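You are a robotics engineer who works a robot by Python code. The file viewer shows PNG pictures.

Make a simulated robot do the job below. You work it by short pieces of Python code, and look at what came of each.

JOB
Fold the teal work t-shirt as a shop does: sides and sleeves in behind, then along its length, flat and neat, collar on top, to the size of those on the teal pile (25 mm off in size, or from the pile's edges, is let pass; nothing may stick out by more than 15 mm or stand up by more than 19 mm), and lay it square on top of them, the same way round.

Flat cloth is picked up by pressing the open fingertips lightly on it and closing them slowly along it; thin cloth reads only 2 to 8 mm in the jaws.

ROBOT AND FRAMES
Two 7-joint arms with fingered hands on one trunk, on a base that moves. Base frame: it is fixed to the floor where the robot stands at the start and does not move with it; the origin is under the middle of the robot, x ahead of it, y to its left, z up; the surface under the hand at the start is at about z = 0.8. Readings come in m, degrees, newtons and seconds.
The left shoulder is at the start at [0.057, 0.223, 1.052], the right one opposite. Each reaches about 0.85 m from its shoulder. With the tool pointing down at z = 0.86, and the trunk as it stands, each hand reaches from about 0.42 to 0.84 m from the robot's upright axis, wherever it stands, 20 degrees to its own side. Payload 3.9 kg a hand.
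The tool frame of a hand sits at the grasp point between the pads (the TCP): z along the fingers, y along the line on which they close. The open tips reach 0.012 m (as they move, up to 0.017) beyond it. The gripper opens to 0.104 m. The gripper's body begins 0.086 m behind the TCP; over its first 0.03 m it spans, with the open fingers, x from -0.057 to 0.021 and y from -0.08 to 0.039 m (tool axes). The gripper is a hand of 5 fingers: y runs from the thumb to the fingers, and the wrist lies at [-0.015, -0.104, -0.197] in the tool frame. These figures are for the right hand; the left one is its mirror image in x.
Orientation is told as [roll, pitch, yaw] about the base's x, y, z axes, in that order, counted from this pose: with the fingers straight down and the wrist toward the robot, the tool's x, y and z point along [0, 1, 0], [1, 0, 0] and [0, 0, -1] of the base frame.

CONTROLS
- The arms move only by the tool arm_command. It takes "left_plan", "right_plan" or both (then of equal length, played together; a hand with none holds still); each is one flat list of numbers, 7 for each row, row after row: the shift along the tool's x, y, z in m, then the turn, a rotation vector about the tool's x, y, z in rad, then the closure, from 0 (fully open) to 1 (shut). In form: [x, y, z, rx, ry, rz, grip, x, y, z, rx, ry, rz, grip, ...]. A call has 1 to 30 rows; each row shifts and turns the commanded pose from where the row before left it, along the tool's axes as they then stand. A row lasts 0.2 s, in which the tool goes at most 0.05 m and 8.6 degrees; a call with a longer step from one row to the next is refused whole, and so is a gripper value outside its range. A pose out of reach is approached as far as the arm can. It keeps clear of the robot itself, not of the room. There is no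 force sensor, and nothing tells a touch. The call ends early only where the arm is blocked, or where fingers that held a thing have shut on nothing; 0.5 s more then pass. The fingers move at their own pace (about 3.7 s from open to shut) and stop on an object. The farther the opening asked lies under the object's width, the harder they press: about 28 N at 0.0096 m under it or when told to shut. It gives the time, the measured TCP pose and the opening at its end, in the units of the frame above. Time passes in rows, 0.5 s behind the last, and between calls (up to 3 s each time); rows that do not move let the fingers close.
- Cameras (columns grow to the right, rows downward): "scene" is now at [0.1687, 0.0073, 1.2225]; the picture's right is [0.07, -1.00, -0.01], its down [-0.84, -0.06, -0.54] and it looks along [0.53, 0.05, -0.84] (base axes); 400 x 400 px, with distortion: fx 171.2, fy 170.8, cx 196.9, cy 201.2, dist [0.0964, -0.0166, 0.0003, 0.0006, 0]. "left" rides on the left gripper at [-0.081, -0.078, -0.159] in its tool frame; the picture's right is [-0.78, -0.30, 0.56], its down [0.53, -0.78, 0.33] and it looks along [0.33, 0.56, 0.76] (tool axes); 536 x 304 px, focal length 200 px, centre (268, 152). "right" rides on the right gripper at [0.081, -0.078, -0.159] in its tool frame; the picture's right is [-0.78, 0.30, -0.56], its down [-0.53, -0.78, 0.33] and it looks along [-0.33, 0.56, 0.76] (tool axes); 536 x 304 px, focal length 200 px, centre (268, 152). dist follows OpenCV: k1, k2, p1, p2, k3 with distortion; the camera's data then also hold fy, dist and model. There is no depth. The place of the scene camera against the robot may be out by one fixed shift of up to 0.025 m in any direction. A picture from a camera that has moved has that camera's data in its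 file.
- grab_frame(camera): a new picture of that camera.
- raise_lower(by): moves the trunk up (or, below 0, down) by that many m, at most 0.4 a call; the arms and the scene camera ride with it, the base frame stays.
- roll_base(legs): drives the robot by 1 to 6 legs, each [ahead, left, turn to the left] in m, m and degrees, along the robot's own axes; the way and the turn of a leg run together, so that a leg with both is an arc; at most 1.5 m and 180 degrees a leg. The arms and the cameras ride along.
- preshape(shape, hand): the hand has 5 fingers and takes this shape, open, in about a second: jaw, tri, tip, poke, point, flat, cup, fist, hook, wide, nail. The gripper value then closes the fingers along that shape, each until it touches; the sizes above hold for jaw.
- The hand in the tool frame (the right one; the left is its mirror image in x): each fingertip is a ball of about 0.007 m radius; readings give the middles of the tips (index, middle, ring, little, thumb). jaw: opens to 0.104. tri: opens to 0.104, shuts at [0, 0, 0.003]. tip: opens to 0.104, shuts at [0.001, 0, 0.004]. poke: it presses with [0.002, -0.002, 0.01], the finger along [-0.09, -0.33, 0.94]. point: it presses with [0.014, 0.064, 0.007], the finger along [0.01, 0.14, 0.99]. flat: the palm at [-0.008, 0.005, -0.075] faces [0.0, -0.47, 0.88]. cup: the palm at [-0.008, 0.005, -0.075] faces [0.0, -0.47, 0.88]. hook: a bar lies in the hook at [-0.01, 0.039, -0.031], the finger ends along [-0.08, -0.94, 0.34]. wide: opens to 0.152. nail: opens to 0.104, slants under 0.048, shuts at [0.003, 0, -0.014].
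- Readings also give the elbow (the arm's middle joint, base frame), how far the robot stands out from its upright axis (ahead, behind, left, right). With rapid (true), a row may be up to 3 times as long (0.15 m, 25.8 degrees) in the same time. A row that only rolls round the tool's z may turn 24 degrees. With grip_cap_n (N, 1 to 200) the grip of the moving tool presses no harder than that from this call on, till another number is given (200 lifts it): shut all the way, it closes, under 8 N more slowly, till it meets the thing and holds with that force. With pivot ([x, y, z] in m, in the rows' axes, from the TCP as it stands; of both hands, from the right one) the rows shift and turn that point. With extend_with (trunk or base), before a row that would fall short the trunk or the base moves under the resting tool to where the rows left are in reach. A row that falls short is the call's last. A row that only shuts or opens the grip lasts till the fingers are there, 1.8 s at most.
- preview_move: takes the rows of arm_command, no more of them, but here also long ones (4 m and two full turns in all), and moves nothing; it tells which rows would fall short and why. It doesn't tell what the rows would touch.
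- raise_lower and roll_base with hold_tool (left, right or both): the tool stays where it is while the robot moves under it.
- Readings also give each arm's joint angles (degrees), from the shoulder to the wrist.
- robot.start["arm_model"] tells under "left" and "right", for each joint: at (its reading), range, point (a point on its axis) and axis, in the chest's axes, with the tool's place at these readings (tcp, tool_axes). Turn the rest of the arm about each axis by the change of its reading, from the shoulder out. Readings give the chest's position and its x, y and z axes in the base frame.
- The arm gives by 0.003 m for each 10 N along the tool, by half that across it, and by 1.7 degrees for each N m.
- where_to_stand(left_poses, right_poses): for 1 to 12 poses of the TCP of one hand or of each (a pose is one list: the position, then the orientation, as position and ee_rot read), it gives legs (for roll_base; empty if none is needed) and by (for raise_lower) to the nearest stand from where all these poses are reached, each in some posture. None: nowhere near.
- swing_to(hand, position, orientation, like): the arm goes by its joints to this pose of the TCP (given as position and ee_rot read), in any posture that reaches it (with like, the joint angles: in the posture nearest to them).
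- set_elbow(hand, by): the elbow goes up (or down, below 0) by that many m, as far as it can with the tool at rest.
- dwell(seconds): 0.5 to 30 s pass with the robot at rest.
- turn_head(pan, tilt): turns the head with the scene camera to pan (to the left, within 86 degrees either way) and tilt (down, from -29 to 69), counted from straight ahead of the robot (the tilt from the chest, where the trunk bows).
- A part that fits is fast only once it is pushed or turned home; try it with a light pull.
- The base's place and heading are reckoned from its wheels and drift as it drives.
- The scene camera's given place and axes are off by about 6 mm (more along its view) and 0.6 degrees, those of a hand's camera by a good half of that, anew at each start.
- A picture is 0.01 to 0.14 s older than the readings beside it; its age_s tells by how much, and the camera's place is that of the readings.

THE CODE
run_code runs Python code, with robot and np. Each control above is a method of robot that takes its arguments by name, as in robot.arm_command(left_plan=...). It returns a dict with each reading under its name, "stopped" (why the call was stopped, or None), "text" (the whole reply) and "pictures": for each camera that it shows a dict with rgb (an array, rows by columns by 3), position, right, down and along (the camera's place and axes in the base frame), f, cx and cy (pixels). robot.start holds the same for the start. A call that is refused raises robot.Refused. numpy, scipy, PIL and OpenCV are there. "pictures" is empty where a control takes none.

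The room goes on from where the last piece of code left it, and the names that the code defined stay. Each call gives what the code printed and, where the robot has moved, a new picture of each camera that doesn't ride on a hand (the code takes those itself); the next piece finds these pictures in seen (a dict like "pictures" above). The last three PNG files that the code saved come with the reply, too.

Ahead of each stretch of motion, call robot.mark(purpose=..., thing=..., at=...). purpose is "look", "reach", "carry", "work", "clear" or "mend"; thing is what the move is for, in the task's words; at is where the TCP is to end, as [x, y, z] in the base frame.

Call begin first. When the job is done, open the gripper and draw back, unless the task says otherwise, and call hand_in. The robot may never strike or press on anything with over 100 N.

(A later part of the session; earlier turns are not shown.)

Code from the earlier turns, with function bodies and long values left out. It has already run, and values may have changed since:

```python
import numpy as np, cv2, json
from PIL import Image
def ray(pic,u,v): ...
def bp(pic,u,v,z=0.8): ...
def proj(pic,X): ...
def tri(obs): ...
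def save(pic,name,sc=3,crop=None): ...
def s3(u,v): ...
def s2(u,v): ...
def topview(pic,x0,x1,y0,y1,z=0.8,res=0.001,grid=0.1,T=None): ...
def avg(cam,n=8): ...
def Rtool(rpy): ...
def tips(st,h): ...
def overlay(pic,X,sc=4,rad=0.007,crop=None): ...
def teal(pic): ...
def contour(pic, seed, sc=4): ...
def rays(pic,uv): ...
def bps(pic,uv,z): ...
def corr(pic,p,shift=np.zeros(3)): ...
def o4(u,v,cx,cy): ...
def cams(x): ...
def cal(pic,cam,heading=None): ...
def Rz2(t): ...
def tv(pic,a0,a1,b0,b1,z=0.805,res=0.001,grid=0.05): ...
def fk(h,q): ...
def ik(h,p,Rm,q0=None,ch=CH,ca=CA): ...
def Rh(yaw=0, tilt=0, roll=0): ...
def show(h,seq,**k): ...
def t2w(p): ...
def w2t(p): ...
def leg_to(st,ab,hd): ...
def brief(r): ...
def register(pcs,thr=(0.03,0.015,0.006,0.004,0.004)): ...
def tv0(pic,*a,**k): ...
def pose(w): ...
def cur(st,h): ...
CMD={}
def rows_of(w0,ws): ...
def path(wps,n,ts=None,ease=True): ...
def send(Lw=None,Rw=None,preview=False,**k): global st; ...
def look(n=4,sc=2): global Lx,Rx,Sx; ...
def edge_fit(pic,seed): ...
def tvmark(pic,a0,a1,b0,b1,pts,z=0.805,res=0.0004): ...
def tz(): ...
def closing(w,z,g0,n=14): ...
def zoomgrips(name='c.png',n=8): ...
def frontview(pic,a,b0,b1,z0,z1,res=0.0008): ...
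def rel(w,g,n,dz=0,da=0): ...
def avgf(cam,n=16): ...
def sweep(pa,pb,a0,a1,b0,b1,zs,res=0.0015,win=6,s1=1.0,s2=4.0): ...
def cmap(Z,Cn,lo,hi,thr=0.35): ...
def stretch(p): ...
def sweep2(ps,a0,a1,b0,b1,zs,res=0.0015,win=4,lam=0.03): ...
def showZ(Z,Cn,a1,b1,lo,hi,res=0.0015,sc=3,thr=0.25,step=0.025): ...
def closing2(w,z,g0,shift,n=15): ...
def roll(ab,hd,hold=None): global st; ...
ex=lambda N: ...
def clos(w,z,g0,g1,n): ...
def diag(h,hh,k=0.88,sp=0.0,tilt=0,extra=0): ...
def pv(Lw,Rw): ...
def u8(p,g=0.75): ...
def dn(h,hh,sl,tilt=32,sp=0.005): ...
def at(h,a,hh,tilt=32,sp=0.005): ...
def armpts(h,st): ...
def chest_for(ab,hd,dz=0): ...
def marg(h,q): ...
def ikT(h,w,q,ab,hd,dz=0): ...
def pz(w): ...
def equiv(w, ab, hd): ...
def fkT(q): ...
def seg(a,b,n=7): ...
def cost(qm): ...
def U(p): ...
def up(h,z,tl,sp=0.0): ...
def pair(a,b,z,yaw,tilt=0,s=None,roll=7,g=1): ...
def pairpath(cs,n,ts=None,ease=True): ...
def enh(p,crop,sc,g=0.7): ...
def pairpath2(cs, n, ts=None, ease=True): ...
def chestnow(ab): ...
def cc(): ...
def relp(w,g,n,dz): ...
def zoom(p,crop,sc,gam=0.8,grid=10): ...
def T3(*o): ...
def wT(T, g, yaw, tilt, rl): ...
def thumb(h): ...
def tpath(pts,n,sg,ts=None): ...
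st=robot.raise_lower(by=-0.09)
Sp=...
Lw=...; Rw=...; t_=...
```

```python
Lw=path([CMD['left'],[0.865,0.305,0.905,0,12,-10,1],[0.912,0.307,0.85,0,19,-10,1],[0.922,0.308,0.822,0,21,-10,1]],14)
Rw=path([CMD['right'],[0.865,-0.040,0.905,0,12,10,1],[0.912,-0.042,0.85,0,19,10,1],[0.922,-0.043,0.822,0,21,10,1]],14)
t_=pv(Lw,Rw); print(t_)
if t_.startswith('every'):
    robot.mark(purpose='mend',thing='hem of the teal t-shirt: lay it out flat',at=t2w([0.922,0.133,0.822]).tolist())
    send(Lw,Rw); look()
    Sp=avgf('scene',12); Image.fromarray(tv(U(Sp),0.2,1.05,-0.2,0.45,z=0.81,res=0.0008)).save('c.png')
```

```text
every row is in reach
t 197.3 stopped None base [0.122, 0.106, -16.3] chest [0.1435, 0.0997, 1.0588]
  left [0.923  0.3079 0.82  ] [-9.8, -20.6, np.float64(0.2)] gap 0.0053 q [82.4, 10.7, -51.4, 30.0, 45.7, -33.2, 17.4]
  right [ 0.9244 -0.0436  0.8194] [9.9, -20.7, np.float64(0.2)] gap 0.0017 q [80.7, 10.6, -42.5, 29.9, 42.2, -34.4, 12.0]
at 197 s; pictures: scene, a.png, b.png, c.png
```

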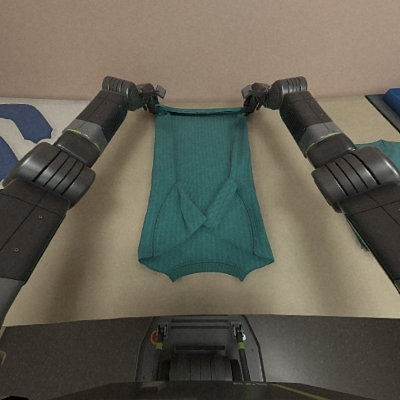

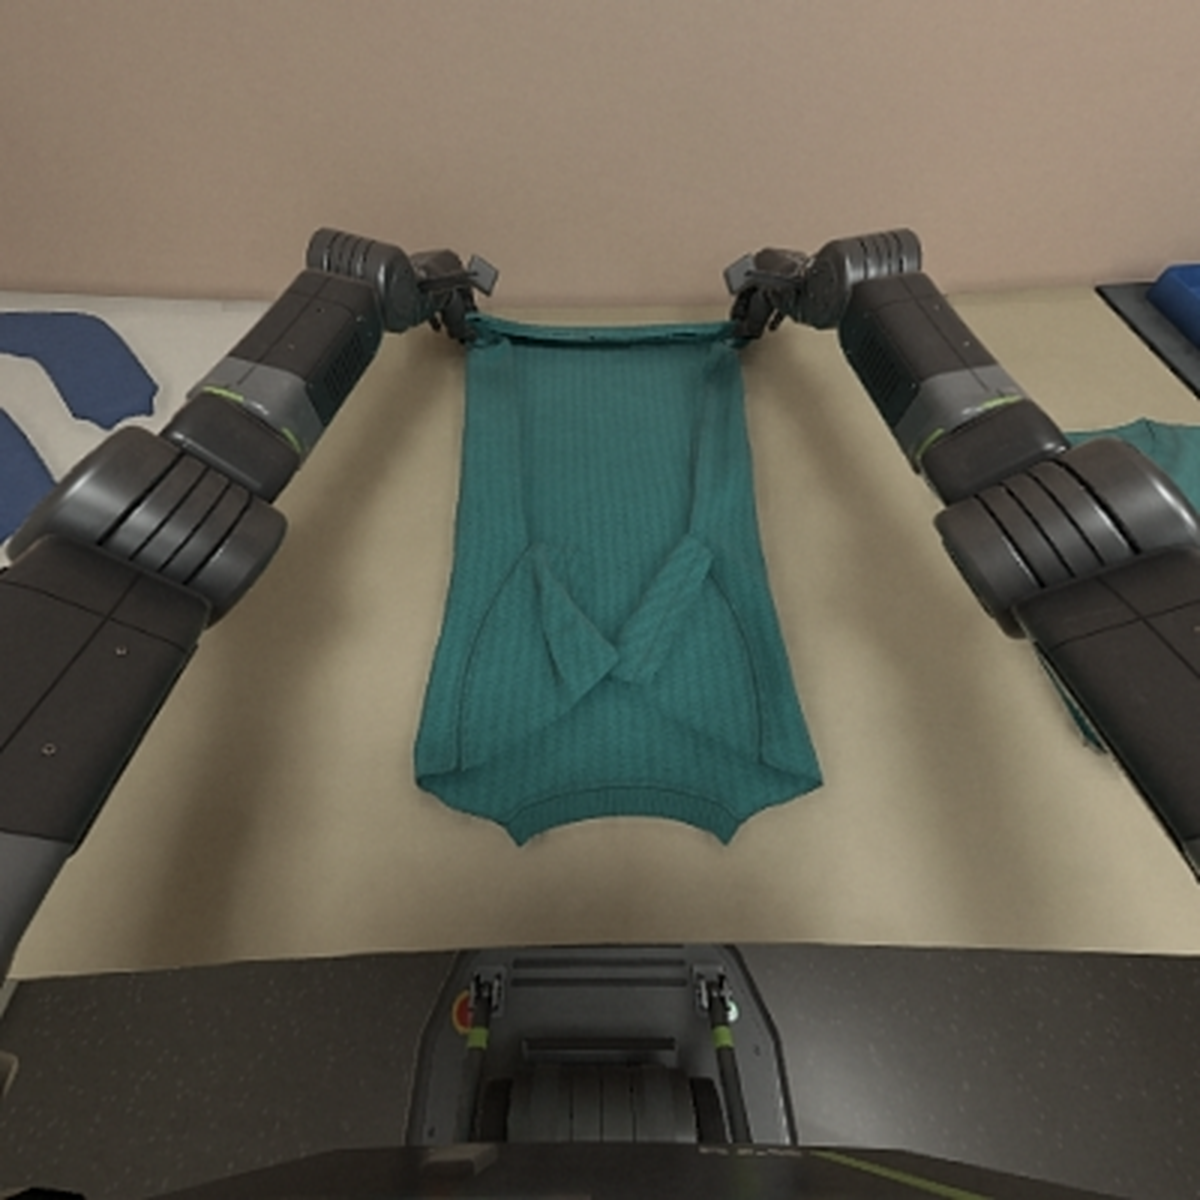

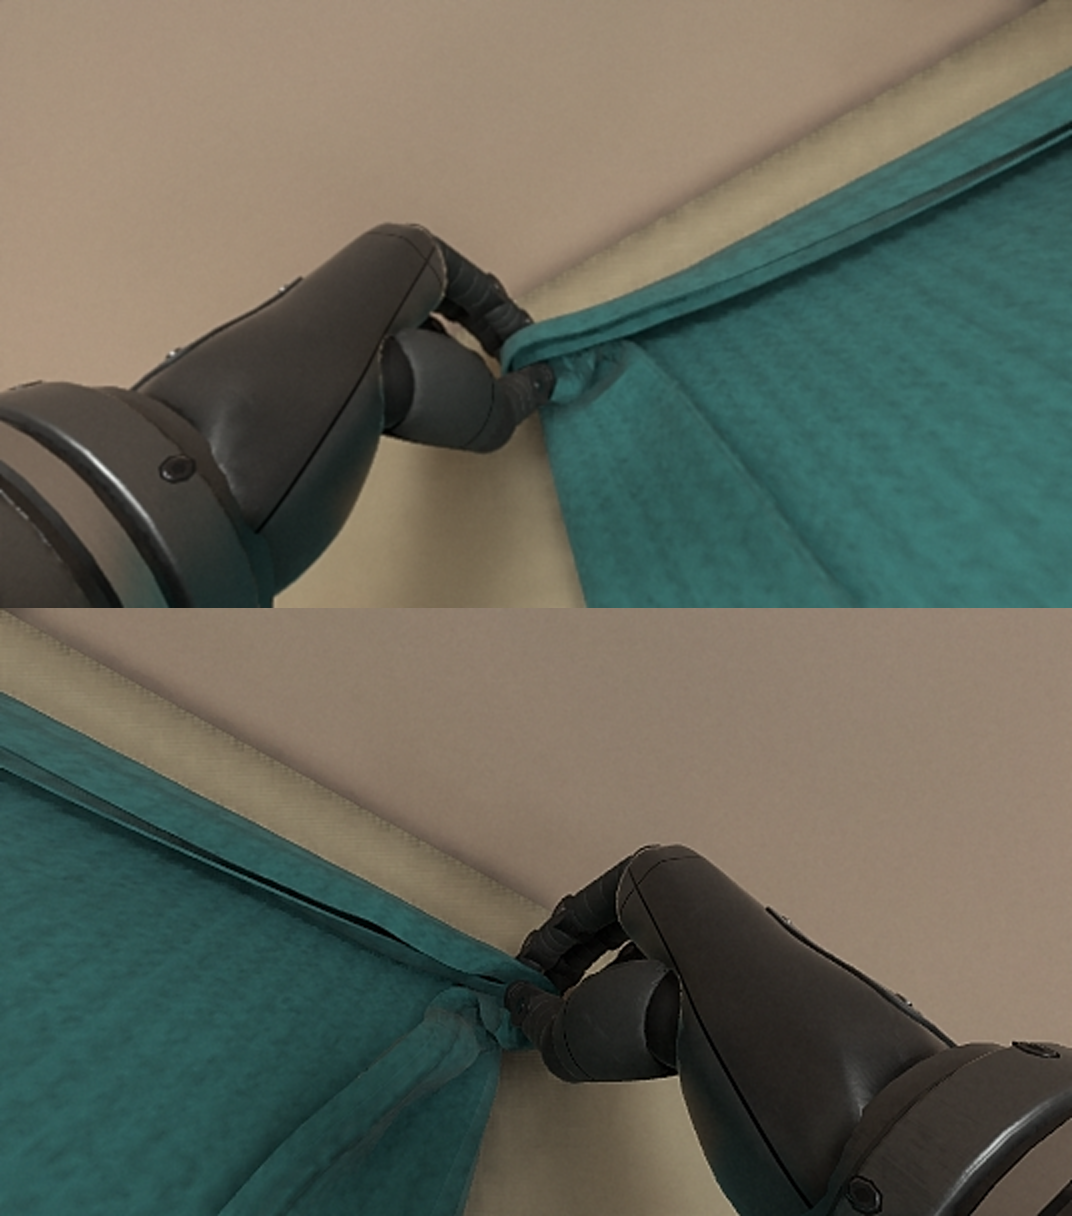

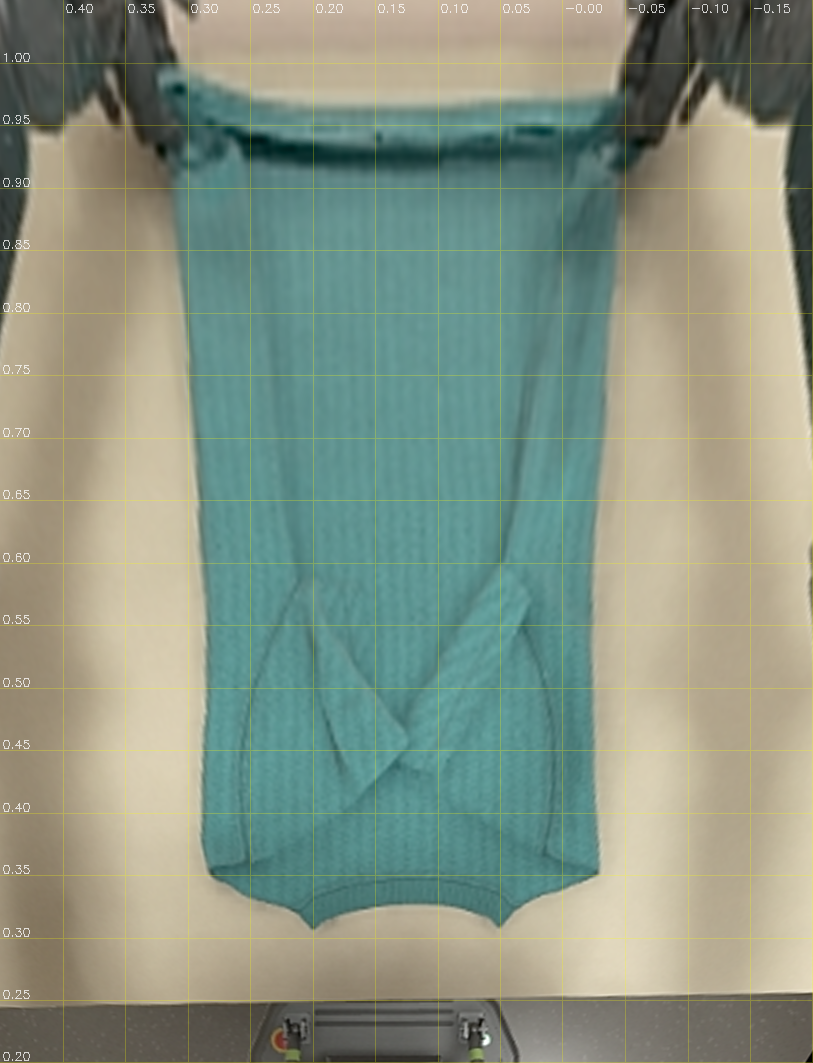

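```python
wl,wr=CMD['left'].copy(),CMD['right'].copy()
def openrows(w,g,n,d):
    return np.array([np.r_[w[:3]+np.array(d)*(i+1)/n,w[3:6],1+(g-1)*min(1,(i+1)/2)] for i in range(n)])
L1=openrows(wl,0.5,8,[0.004,0,0.012]); R1=openrows(wr,0.5,8,[0.004,0,0.012])
L2=path([L1[-1],[0.926,0.345,0.85,0,24,-10,0.5],[0.90,0.36,0.905,0,20,-10,0.5]],9); R2=path([R1[-1],[0.926,-0.08,0.85,0,24,10,0.5],[0.90,-0.095,0.905,0,20,10,0.5]],9)
Lw=np.vstack([L1,L2]); Rw=np.vstack([R1,R2])
t_=pv(Lw,Rw); print(t_)
if t_.startswith('every'):
    robot.mark(purpose='clear',thing='hem of the teal t-shirt',at=t2w([0.90,0.133,0.905]).tolist())
    send(Lw,Rw); look()
    Sp=avgf('scene',12); Image.fromarray(tv(U(Sp),0.2,1.05,-0.2,0.45,z=0.81,res=0.0008)).save('c.png')
```

```text
every row is in reach
t 201.3 stopped None base [0.122, 0.106, -16.3] chest [0.1436, 0.0997, 1.0595]
  left [0.9007 0.3594 0.9028] [-9.8, -19.6, np.float64(-0.1)] gap 0.0523 q [85.3, 22.2, -50.9, 46.4, 49.6, -46.4, 18.9]
  right [ 0.9017 -0.0956  0.9018] [9.8, -19.8, np.float64(0.1)] gap 0.0523 q [82.5, 21.4, -41.9, 46.5, 45.1, -48.5, 14.7]
at 201 s; pictures: scene, a.png, b.png, c.png
```

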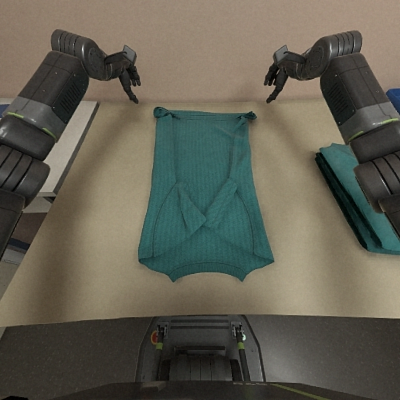

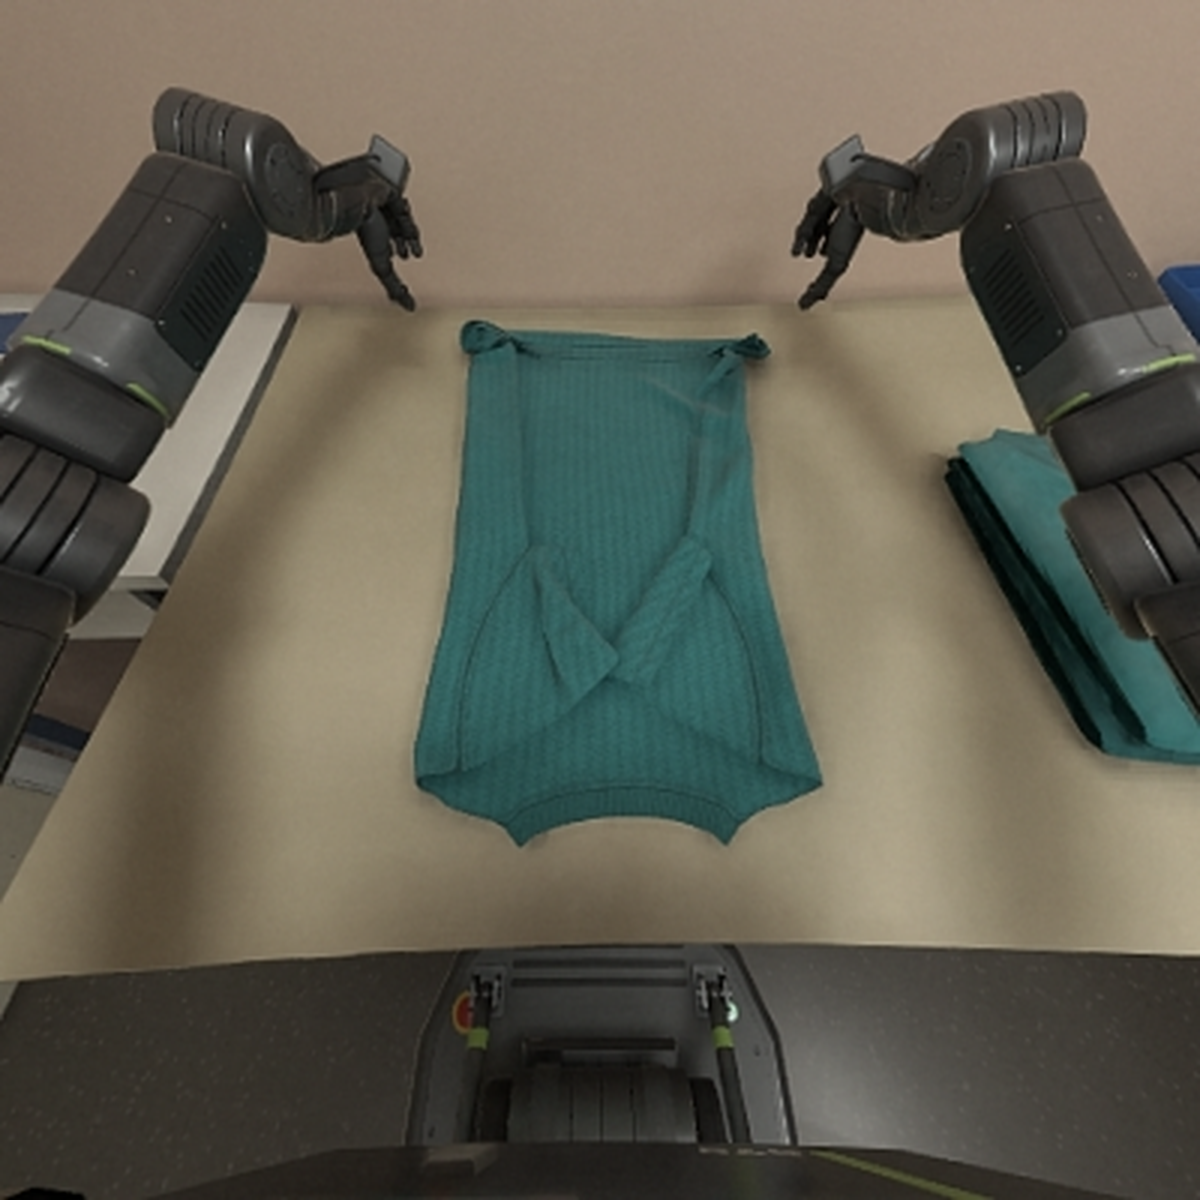

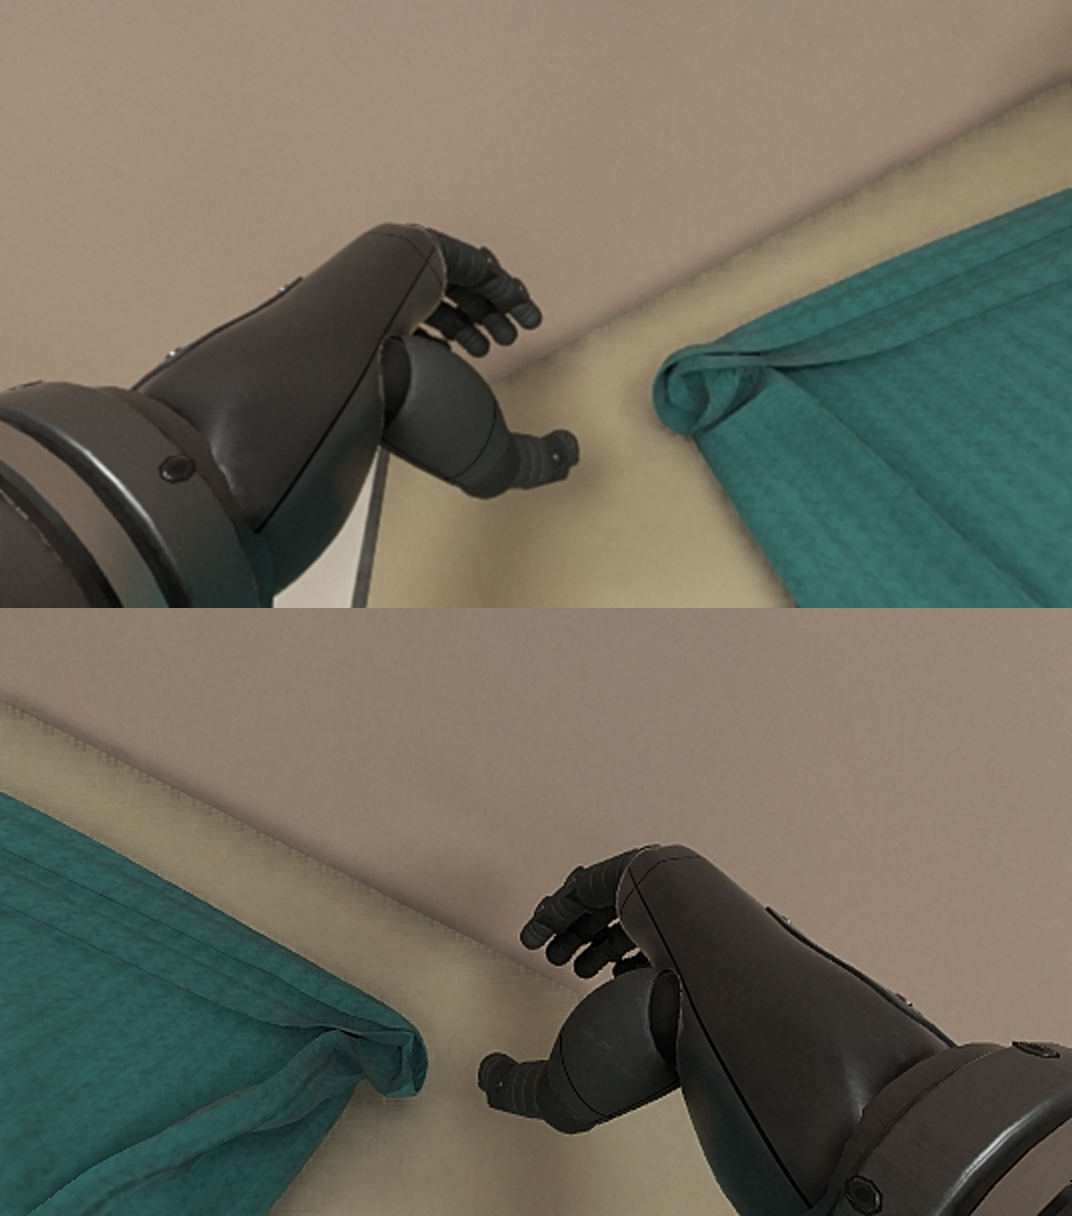

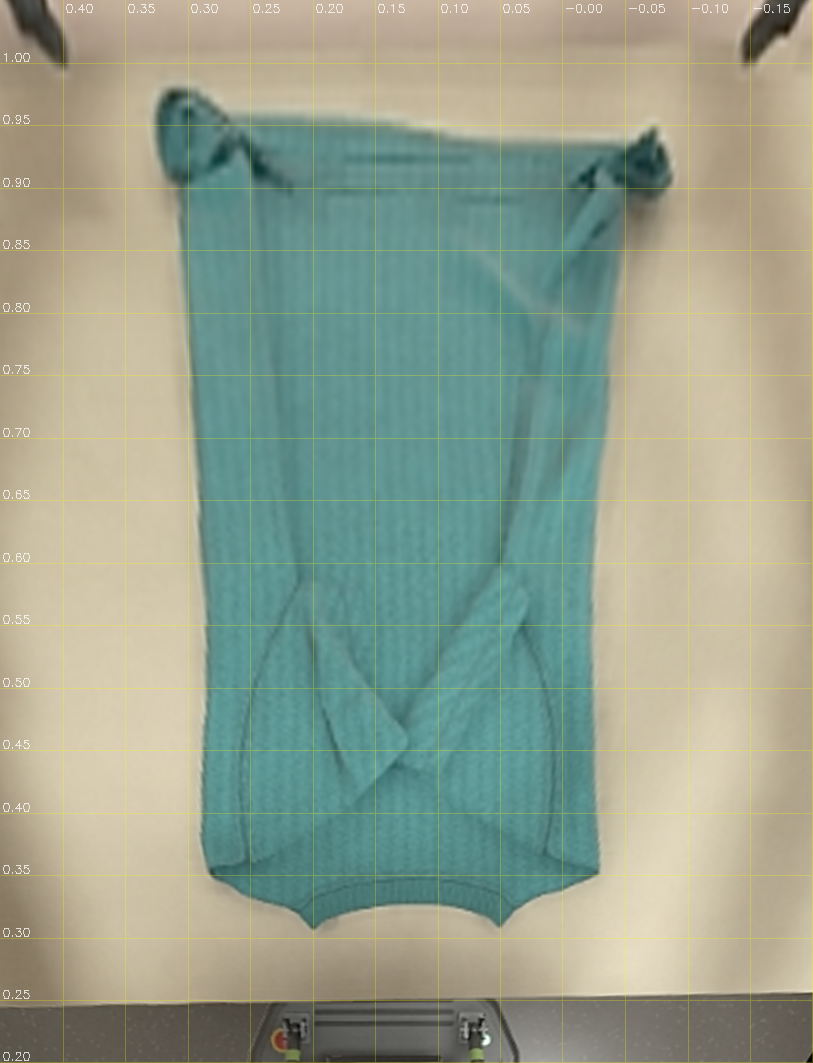

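```python
Lp=avgf('left',32); Rp=avgf('right',32)
Image.fromarray(zoom(Lp,(315,130,465,250),8,0.7)).save('a.png')
Image.fromarray(zoom(Rp,(75,160,225,280),8,0.6)).save('b.png')
ims=[tv(U(p),0.72,1.0,-0.12,0.36,z=0.812,res=0.0005) for p in (Lp,Rp)]
Image.fromarray(np.vstack(ims)).save('c.png')
```

```text
at 201 s; pictures: a.png, b.png, c.png
```

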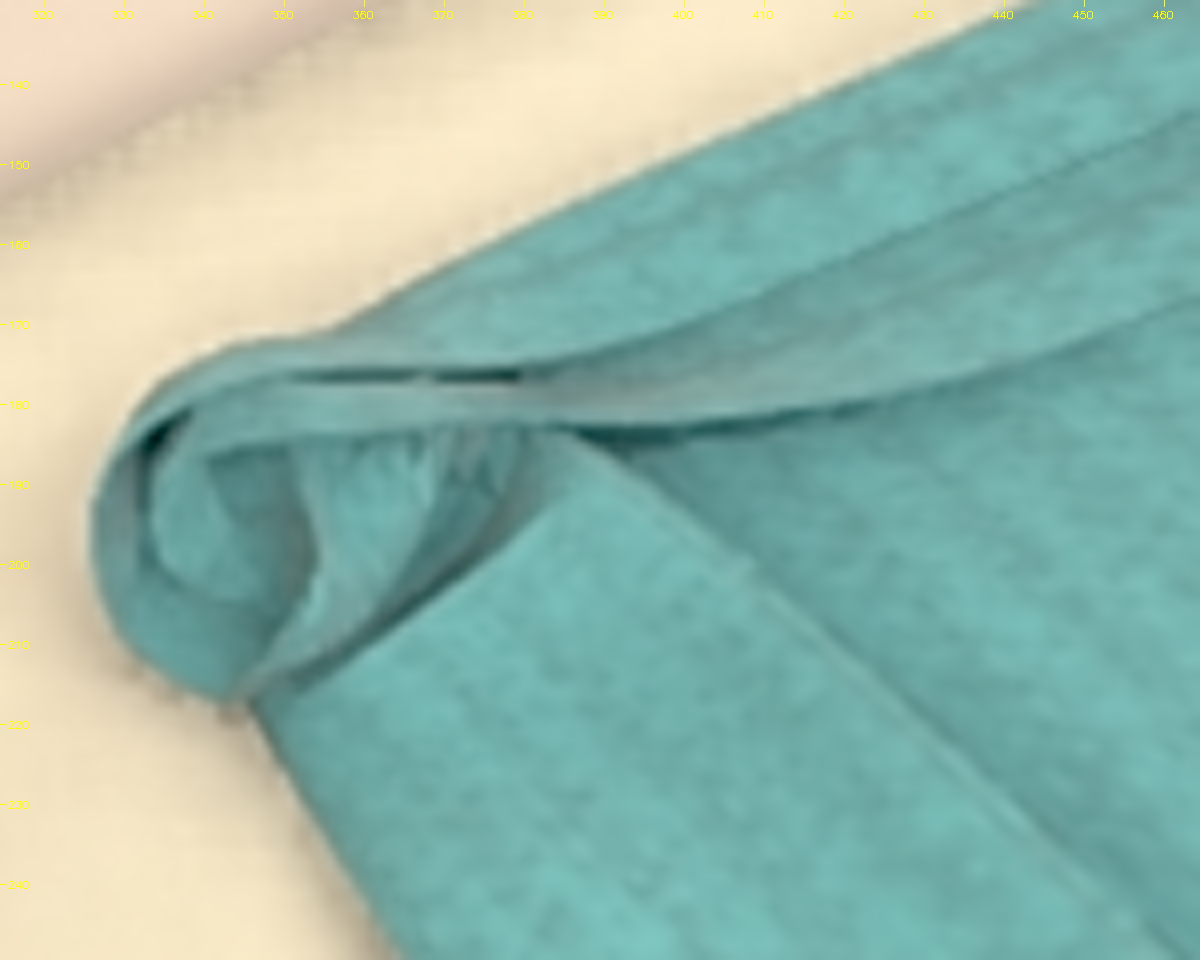

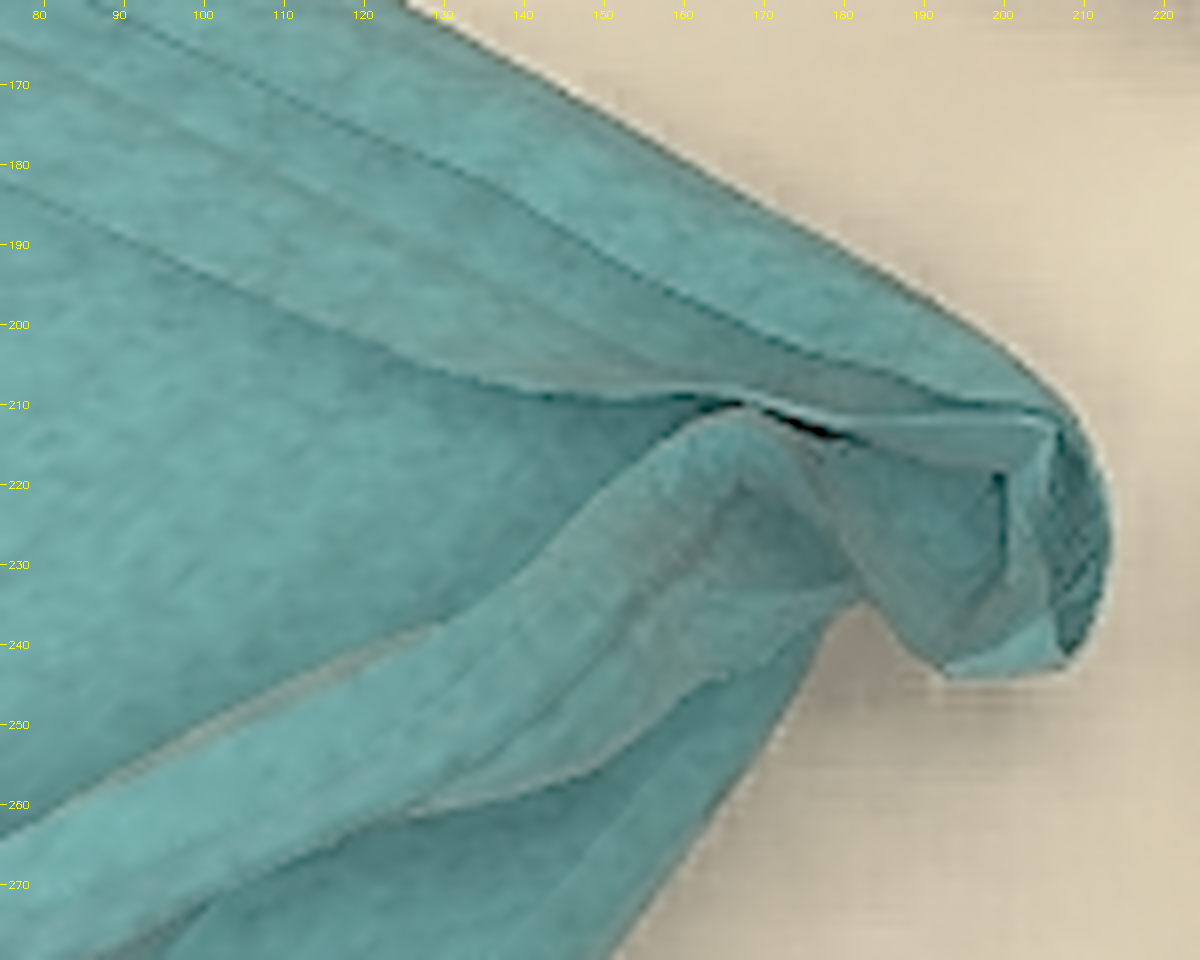

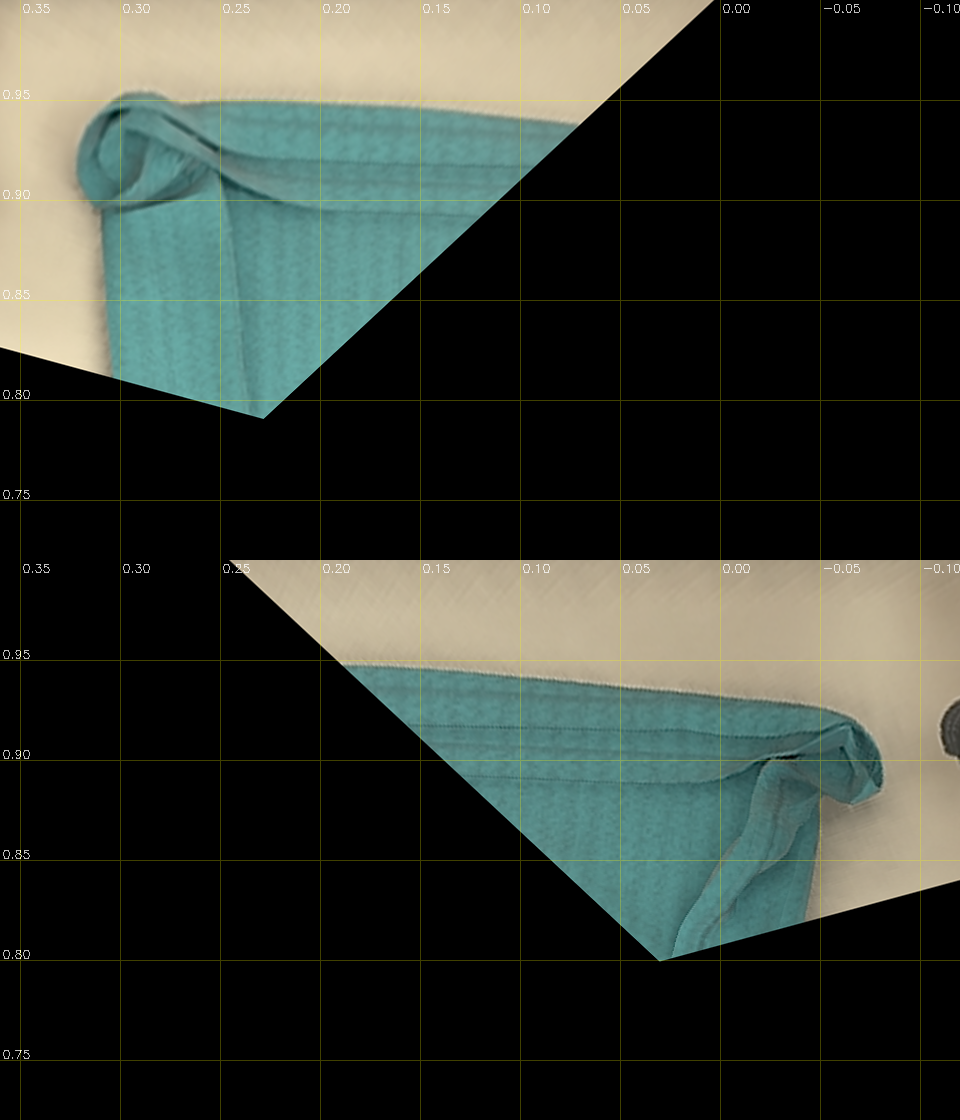

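```python
def wF(F,g,yaw,tilt,rl,h):
    # waypoint that puts the midpoint of index and middle tips at F
    sx=1 if h=='right' else -1
    off=Rh(yaw,tilt,rl)@np.array([-0.0025*sx,0.059-0.052*g,0.004])
    return np.r_[np.array(F)-off,yaw,tilt,rl,g]
for aP in (0.52,0.56,0.60):
  for tl in (-15,-30):
    Lw=np.vstack([path([CMD['left'],[0.72,0.31,0.91,0,0,-7,0.5],wF([aP+0.01,0.262,0.85],0.5,0,tl,-5,'left'),wF([aP,0.262,0.8105],0.5,0,tl,-5,'left')],16),path([wF([aP,0.262,0.8105],0.5,0,tl,-5,'left'),wF([aP-0.09,0.262,0.8105],0.5,0,tl,-5,'left')],8)])
    Rw=np.vstack([path([CMD['right'],[0.72,-0.05,0.91,0,0,7,0.5],wF([aP+0.01,0.0,0.85],0.5,0,tl,5,'right'),wF([aP,0.0,0.8105],0.5,0,tl,5,'right')],16),path([wF([aP,0.0,0.8105],0.5,0,tl,5,'right'),wF([aP-0.09,0.0,0.8105],0.5,0,tl,5,'right')],8)])
    print(aP,tl,pv(Lw,Rw)[:260])
    ch,ca=chestnow(w2t(np.r_[st['robot x, y, heading'][:2],0])[:2])
    q=np.array(st['left_joint angles'])
    for w in Lw[::3].tolist()+[Lw[-1]]: q,e,el=ik('left',np.array(w[:3]),Rh(*w[3:6]),q,ch,ca)
    print('   ',q.round(),el.round(2))
```

```text
0.52 -15 left hand would fall short: row 23, 24 (row 23: joint 4 at its end (1 is at the shoulder); short by 0.01 m and 0.0 degrees; the last pose is in reach with the trunk moved by 0.05 m; with extend_with the robot looks for a place from which the rows are in reach)
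    [ 93.  48. -87. 144.  65. -91.  98.] [0.38 0.59 1.03]
0.52 -30 every row is in reach
    [107.  48. -98. 136.  84. -80.  91.] [0.37 0.59 1.08]
0.56 -15 every row is in reach
    [104.  49. -98. 140.  66. -81.  96.] [0.37 0.59 1.07]
0.56 -30 every row is in reach
    [106.  47. -98. 128.  85. -80.  84.] [0.38 0.59 1.08]
0.6 -15 every row is in reach
    [102.  48. -96. 132.  67. -80.  89.] [0.38 0.59 1.06]
0.6 -30 every row is in reach
    [105.  45. -97. 119.  86. -80.  78.] [0.39 0.58 1.08]
at 201 s; pictures: scene
```

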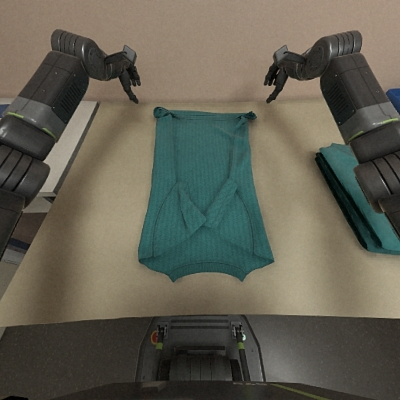

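```python
aP,tl=0.55,-28
def pressdrag(h,b,sg,bmid):
    f=lambda a,z:wF([a,b,z],0.5,0,tl,sg*5,h)
    return np.vstack([path([CMD[h],[0.72,bmid,0.91,0,-3,sg*7,0.5],f(aP+0.012,0.85),f(aP,0.8105)],17),path([f(aP,0.8105),f(aP-0.09,0.8105)],9),path([f(aP-0.09,0.8105),f(aP-0.088,0.845)],3)])
Lw=pressdrag('left',0.262,-1,0.31); Rw=pressdrag('right',0.0,1,-0.05)
t_=pv(Lw,Rw); print(t_)
if t_.startswith('every'):
    robot.mark(purpose='mend',thing='teal t-shirt: slide it away from the wall',at=t2w([0.46,0.13,0.83]).tolist())
    send(Lw,Rw); look()
    Sp=avgf('scene',12); Image.fromarray(tv(U(Sp),0.15,1.0,-0.2,0.45,z=0.81,res=0.0008)).save('c.png')
```

```text
every row is in reach
t 208.3 stopped None base [0.122, 0.106, -16.3] chest [0.1412, 0.1002, 1.0596]
  left [0.4352 0.2594 0.8632] [-5.0, 28.2, np.float64(0.2)] gap 0.0523 q [85.4, 44.6, -67.3, 130.2, 81.9, -101.0, 84.4]
  right [0.4358 0.0029 0.8625] [4.8, 28.2, np.float64(-0.2)] gap 0.0519 q [83.2, 46.9, -64.7, 131.0, 81.7, -102.0, 82.5]
at 208 s; pictures: scene, a.png, b.png, c.png
```

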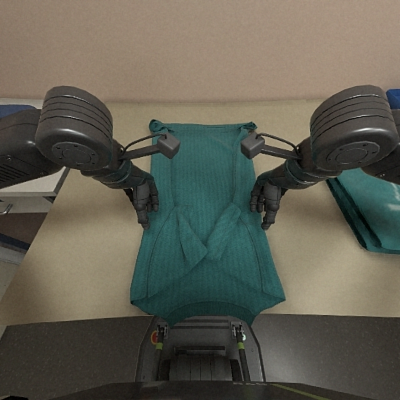

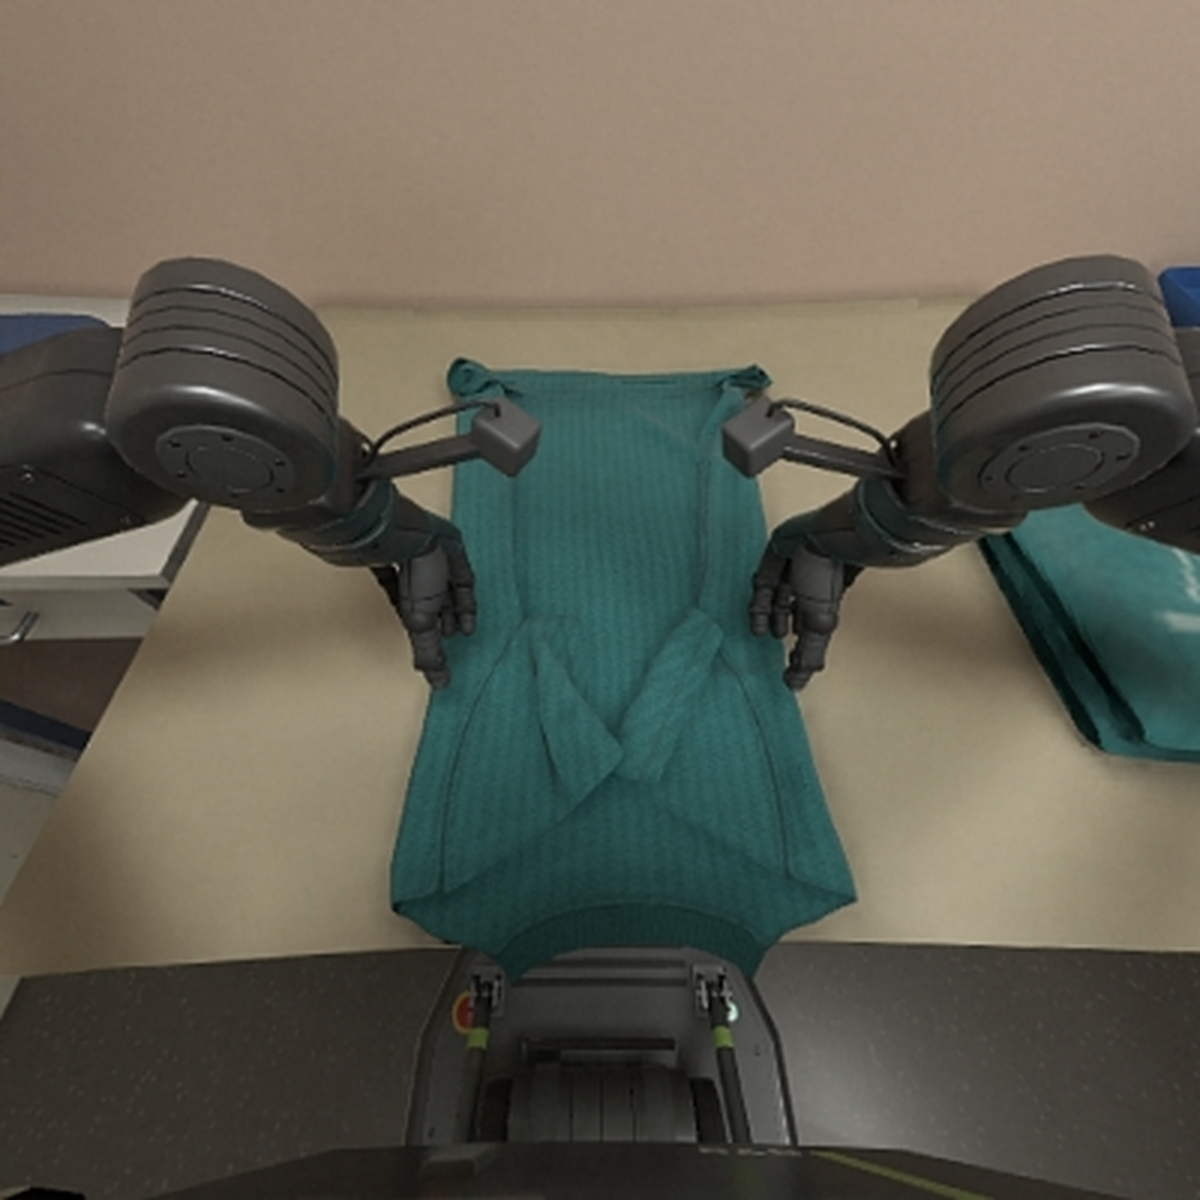

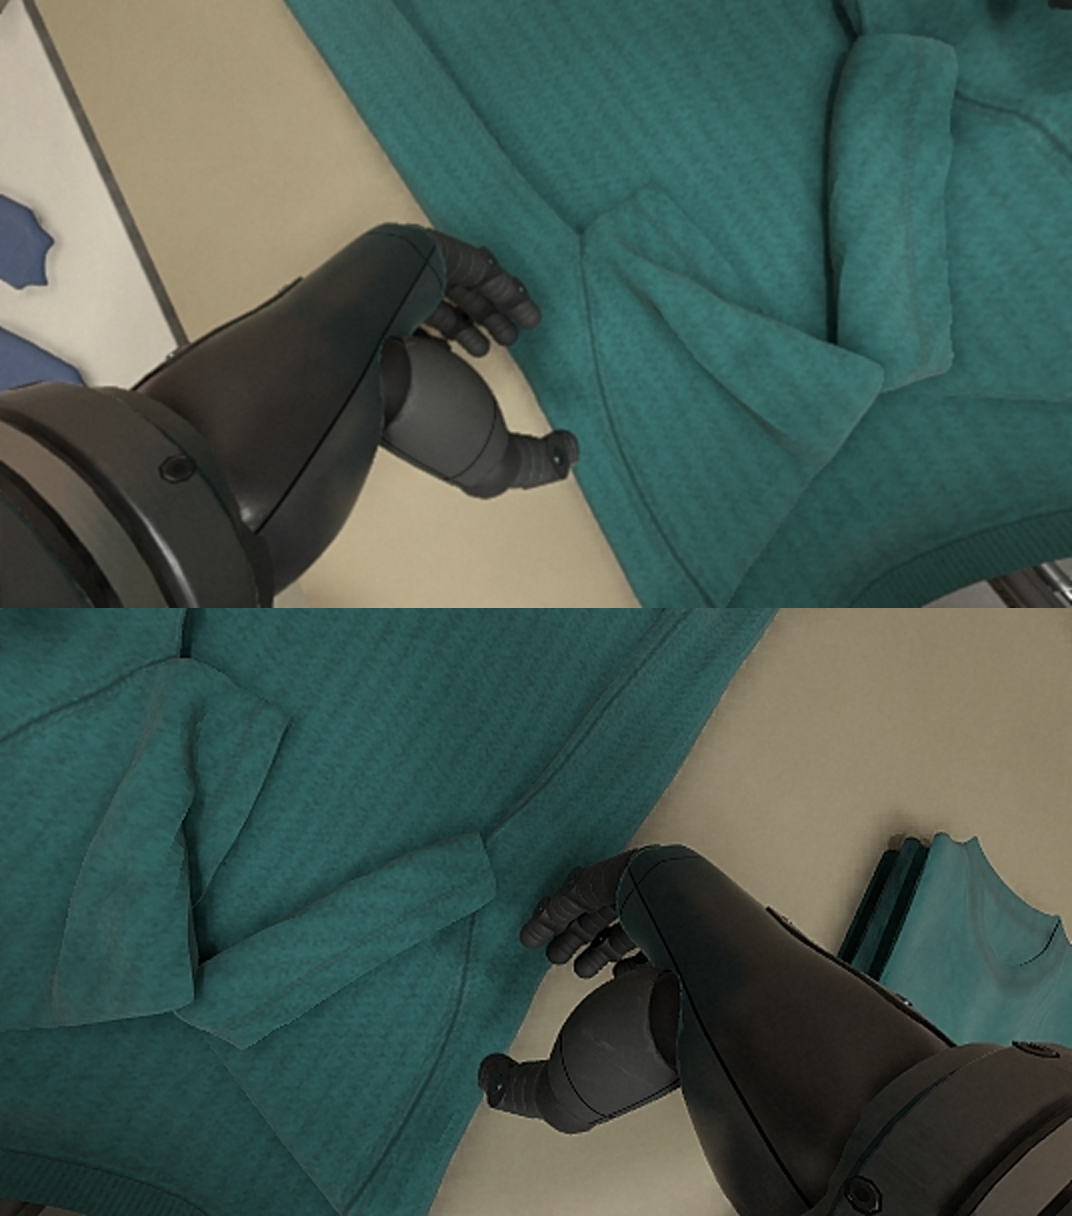

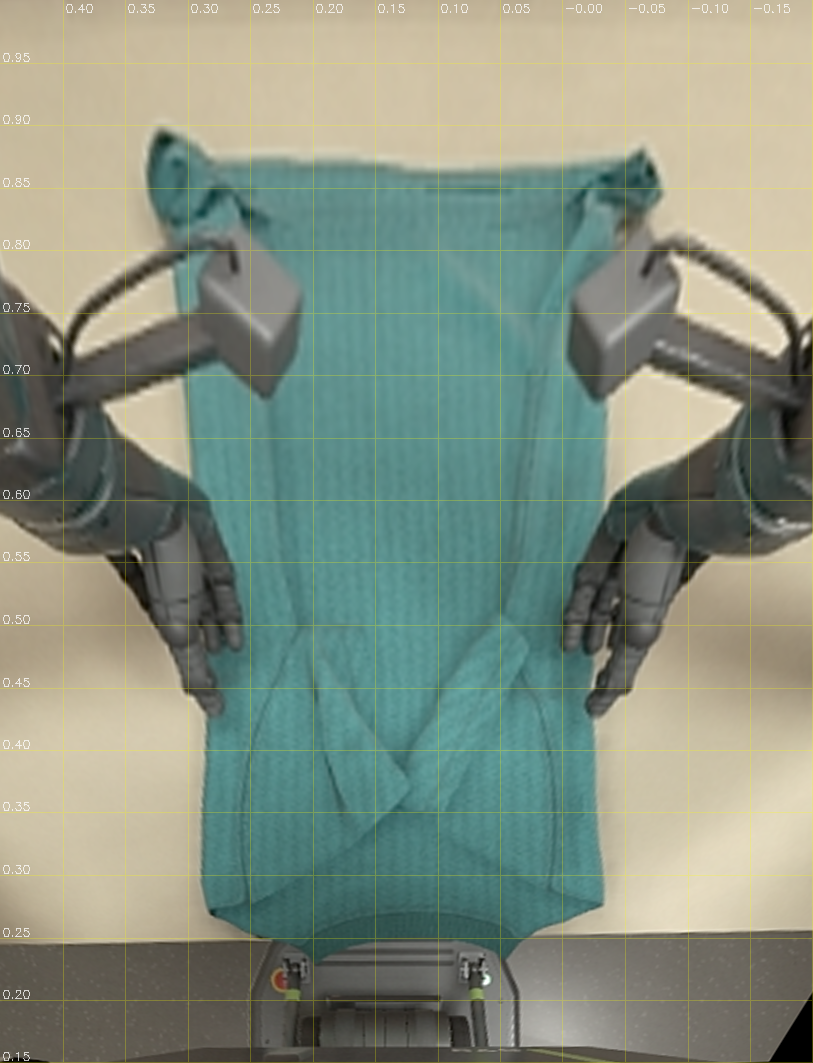

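```python
Lsl=avgf('left',16); Rsl=avgf('right',16)
zs=np.arange(0.795,0.85,0.001)
Z,Cn=sweep2([Lsl,Rsl],0.26,0.60,-0.04,0.30,zs,res=0.001,win=3,lam=0.01)
Image.fromarray(showZ(Z,Cn,0.60,0.30,0.80,0.835,res=0.001,sc=3,step=0.02)).save('a.png')
ims=[tv(U(p),0.24,0.60,-0.04,0.30,z=0.812,res=0.0005) for p in (Lsl,Rsl)]
Image.fromarray(np.hstack(ims)).save('b.png')
```

```text
at 208 s; pictures: a.png, b.png
```

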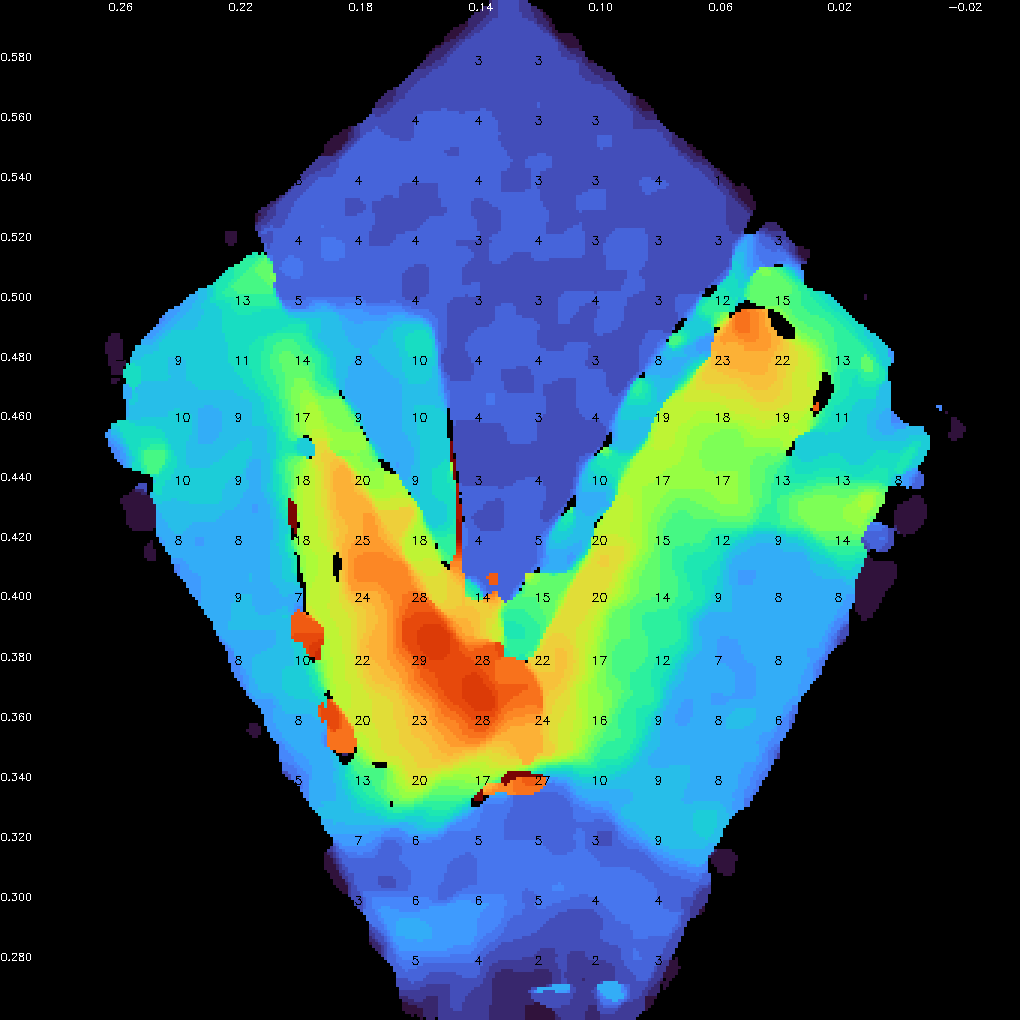

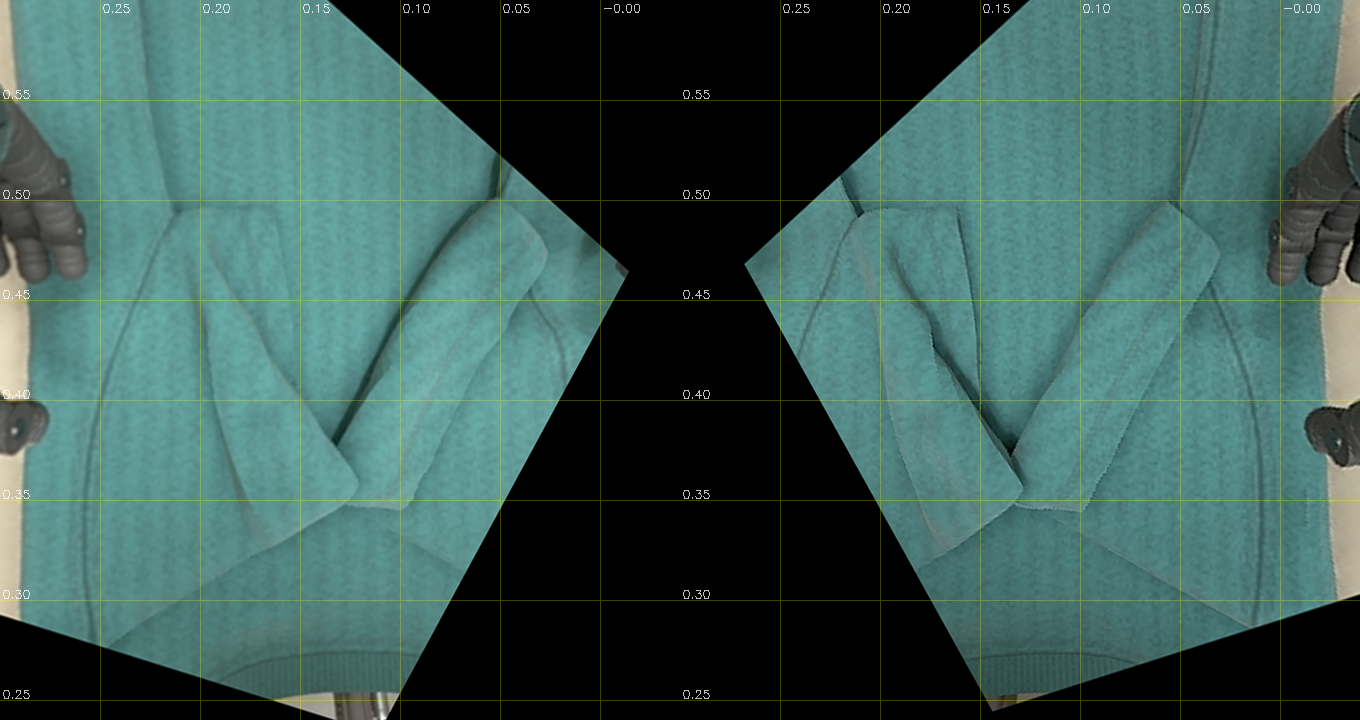

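```python
Lw=path([CMD['left'],[0.58,0.28,0.895,0,-12,-6,0.5],[0.72,0.305,0.895,0,0,-7,0.55],[0.805,0.315,0.872,0,5,-7,0.6]],15)
Rw=path([CMD['right'],[0.58,-0.02,0.895,0,-12,6,0.5],[0.72,-0.055,0.895,0,0,7,0.55],[0.805,-0.07,0.872,0,5,7,0.6]],15)
t_=pv(Lw,Rw); print(t_)
if t_.startswith('every'):
    robot.mark(purpose='reach',thing='curled hem corners of the teal t-shirt',at=t2w([0.815,0.125,0.825]).tolist())
    send(Lw,Rw); look()
    Lp=avgf('left',24); Rp=avgf('right',24); Sp=avgf('scene',24)
    Image.fromarray(np.vstack([zoom(Lp,(240,140,390,250),7,0.7),zoom(Rp,(146,140,296,250),7,0.6)])).save('a.png')
    ims=[tv(U(p),0.72,0.92,-0.12,0.36,z=0.818,res=0.0005) for p in (Lp,Rp,Sp)]
    Image.fromarray(np.vstack(ims)).save('c.png')
```

```text
every row is in reach
t 211.8 stopped None base [0.122, 0.106, -16.3] chest [0.1429, 0.0998, 1.0597]
  left [0.8053 0.315  0.8687] [-6.8, -4.5, np.float64(-0.1)] gap 0.0418 q [87.8, 30.2, -67.9, 69.2, 54.7, -63.8, 40.0]
  right [ 0.8059 -0.0696  0.8696] [7.0, -4.7, np.float64(0.1)] gap 0.0414 q [86.2, 33.3, -64.8, 69.5, 55.6, -63.7, 36.3]
at 212 s; pictures: scene, b.png, a.png, c.png
```

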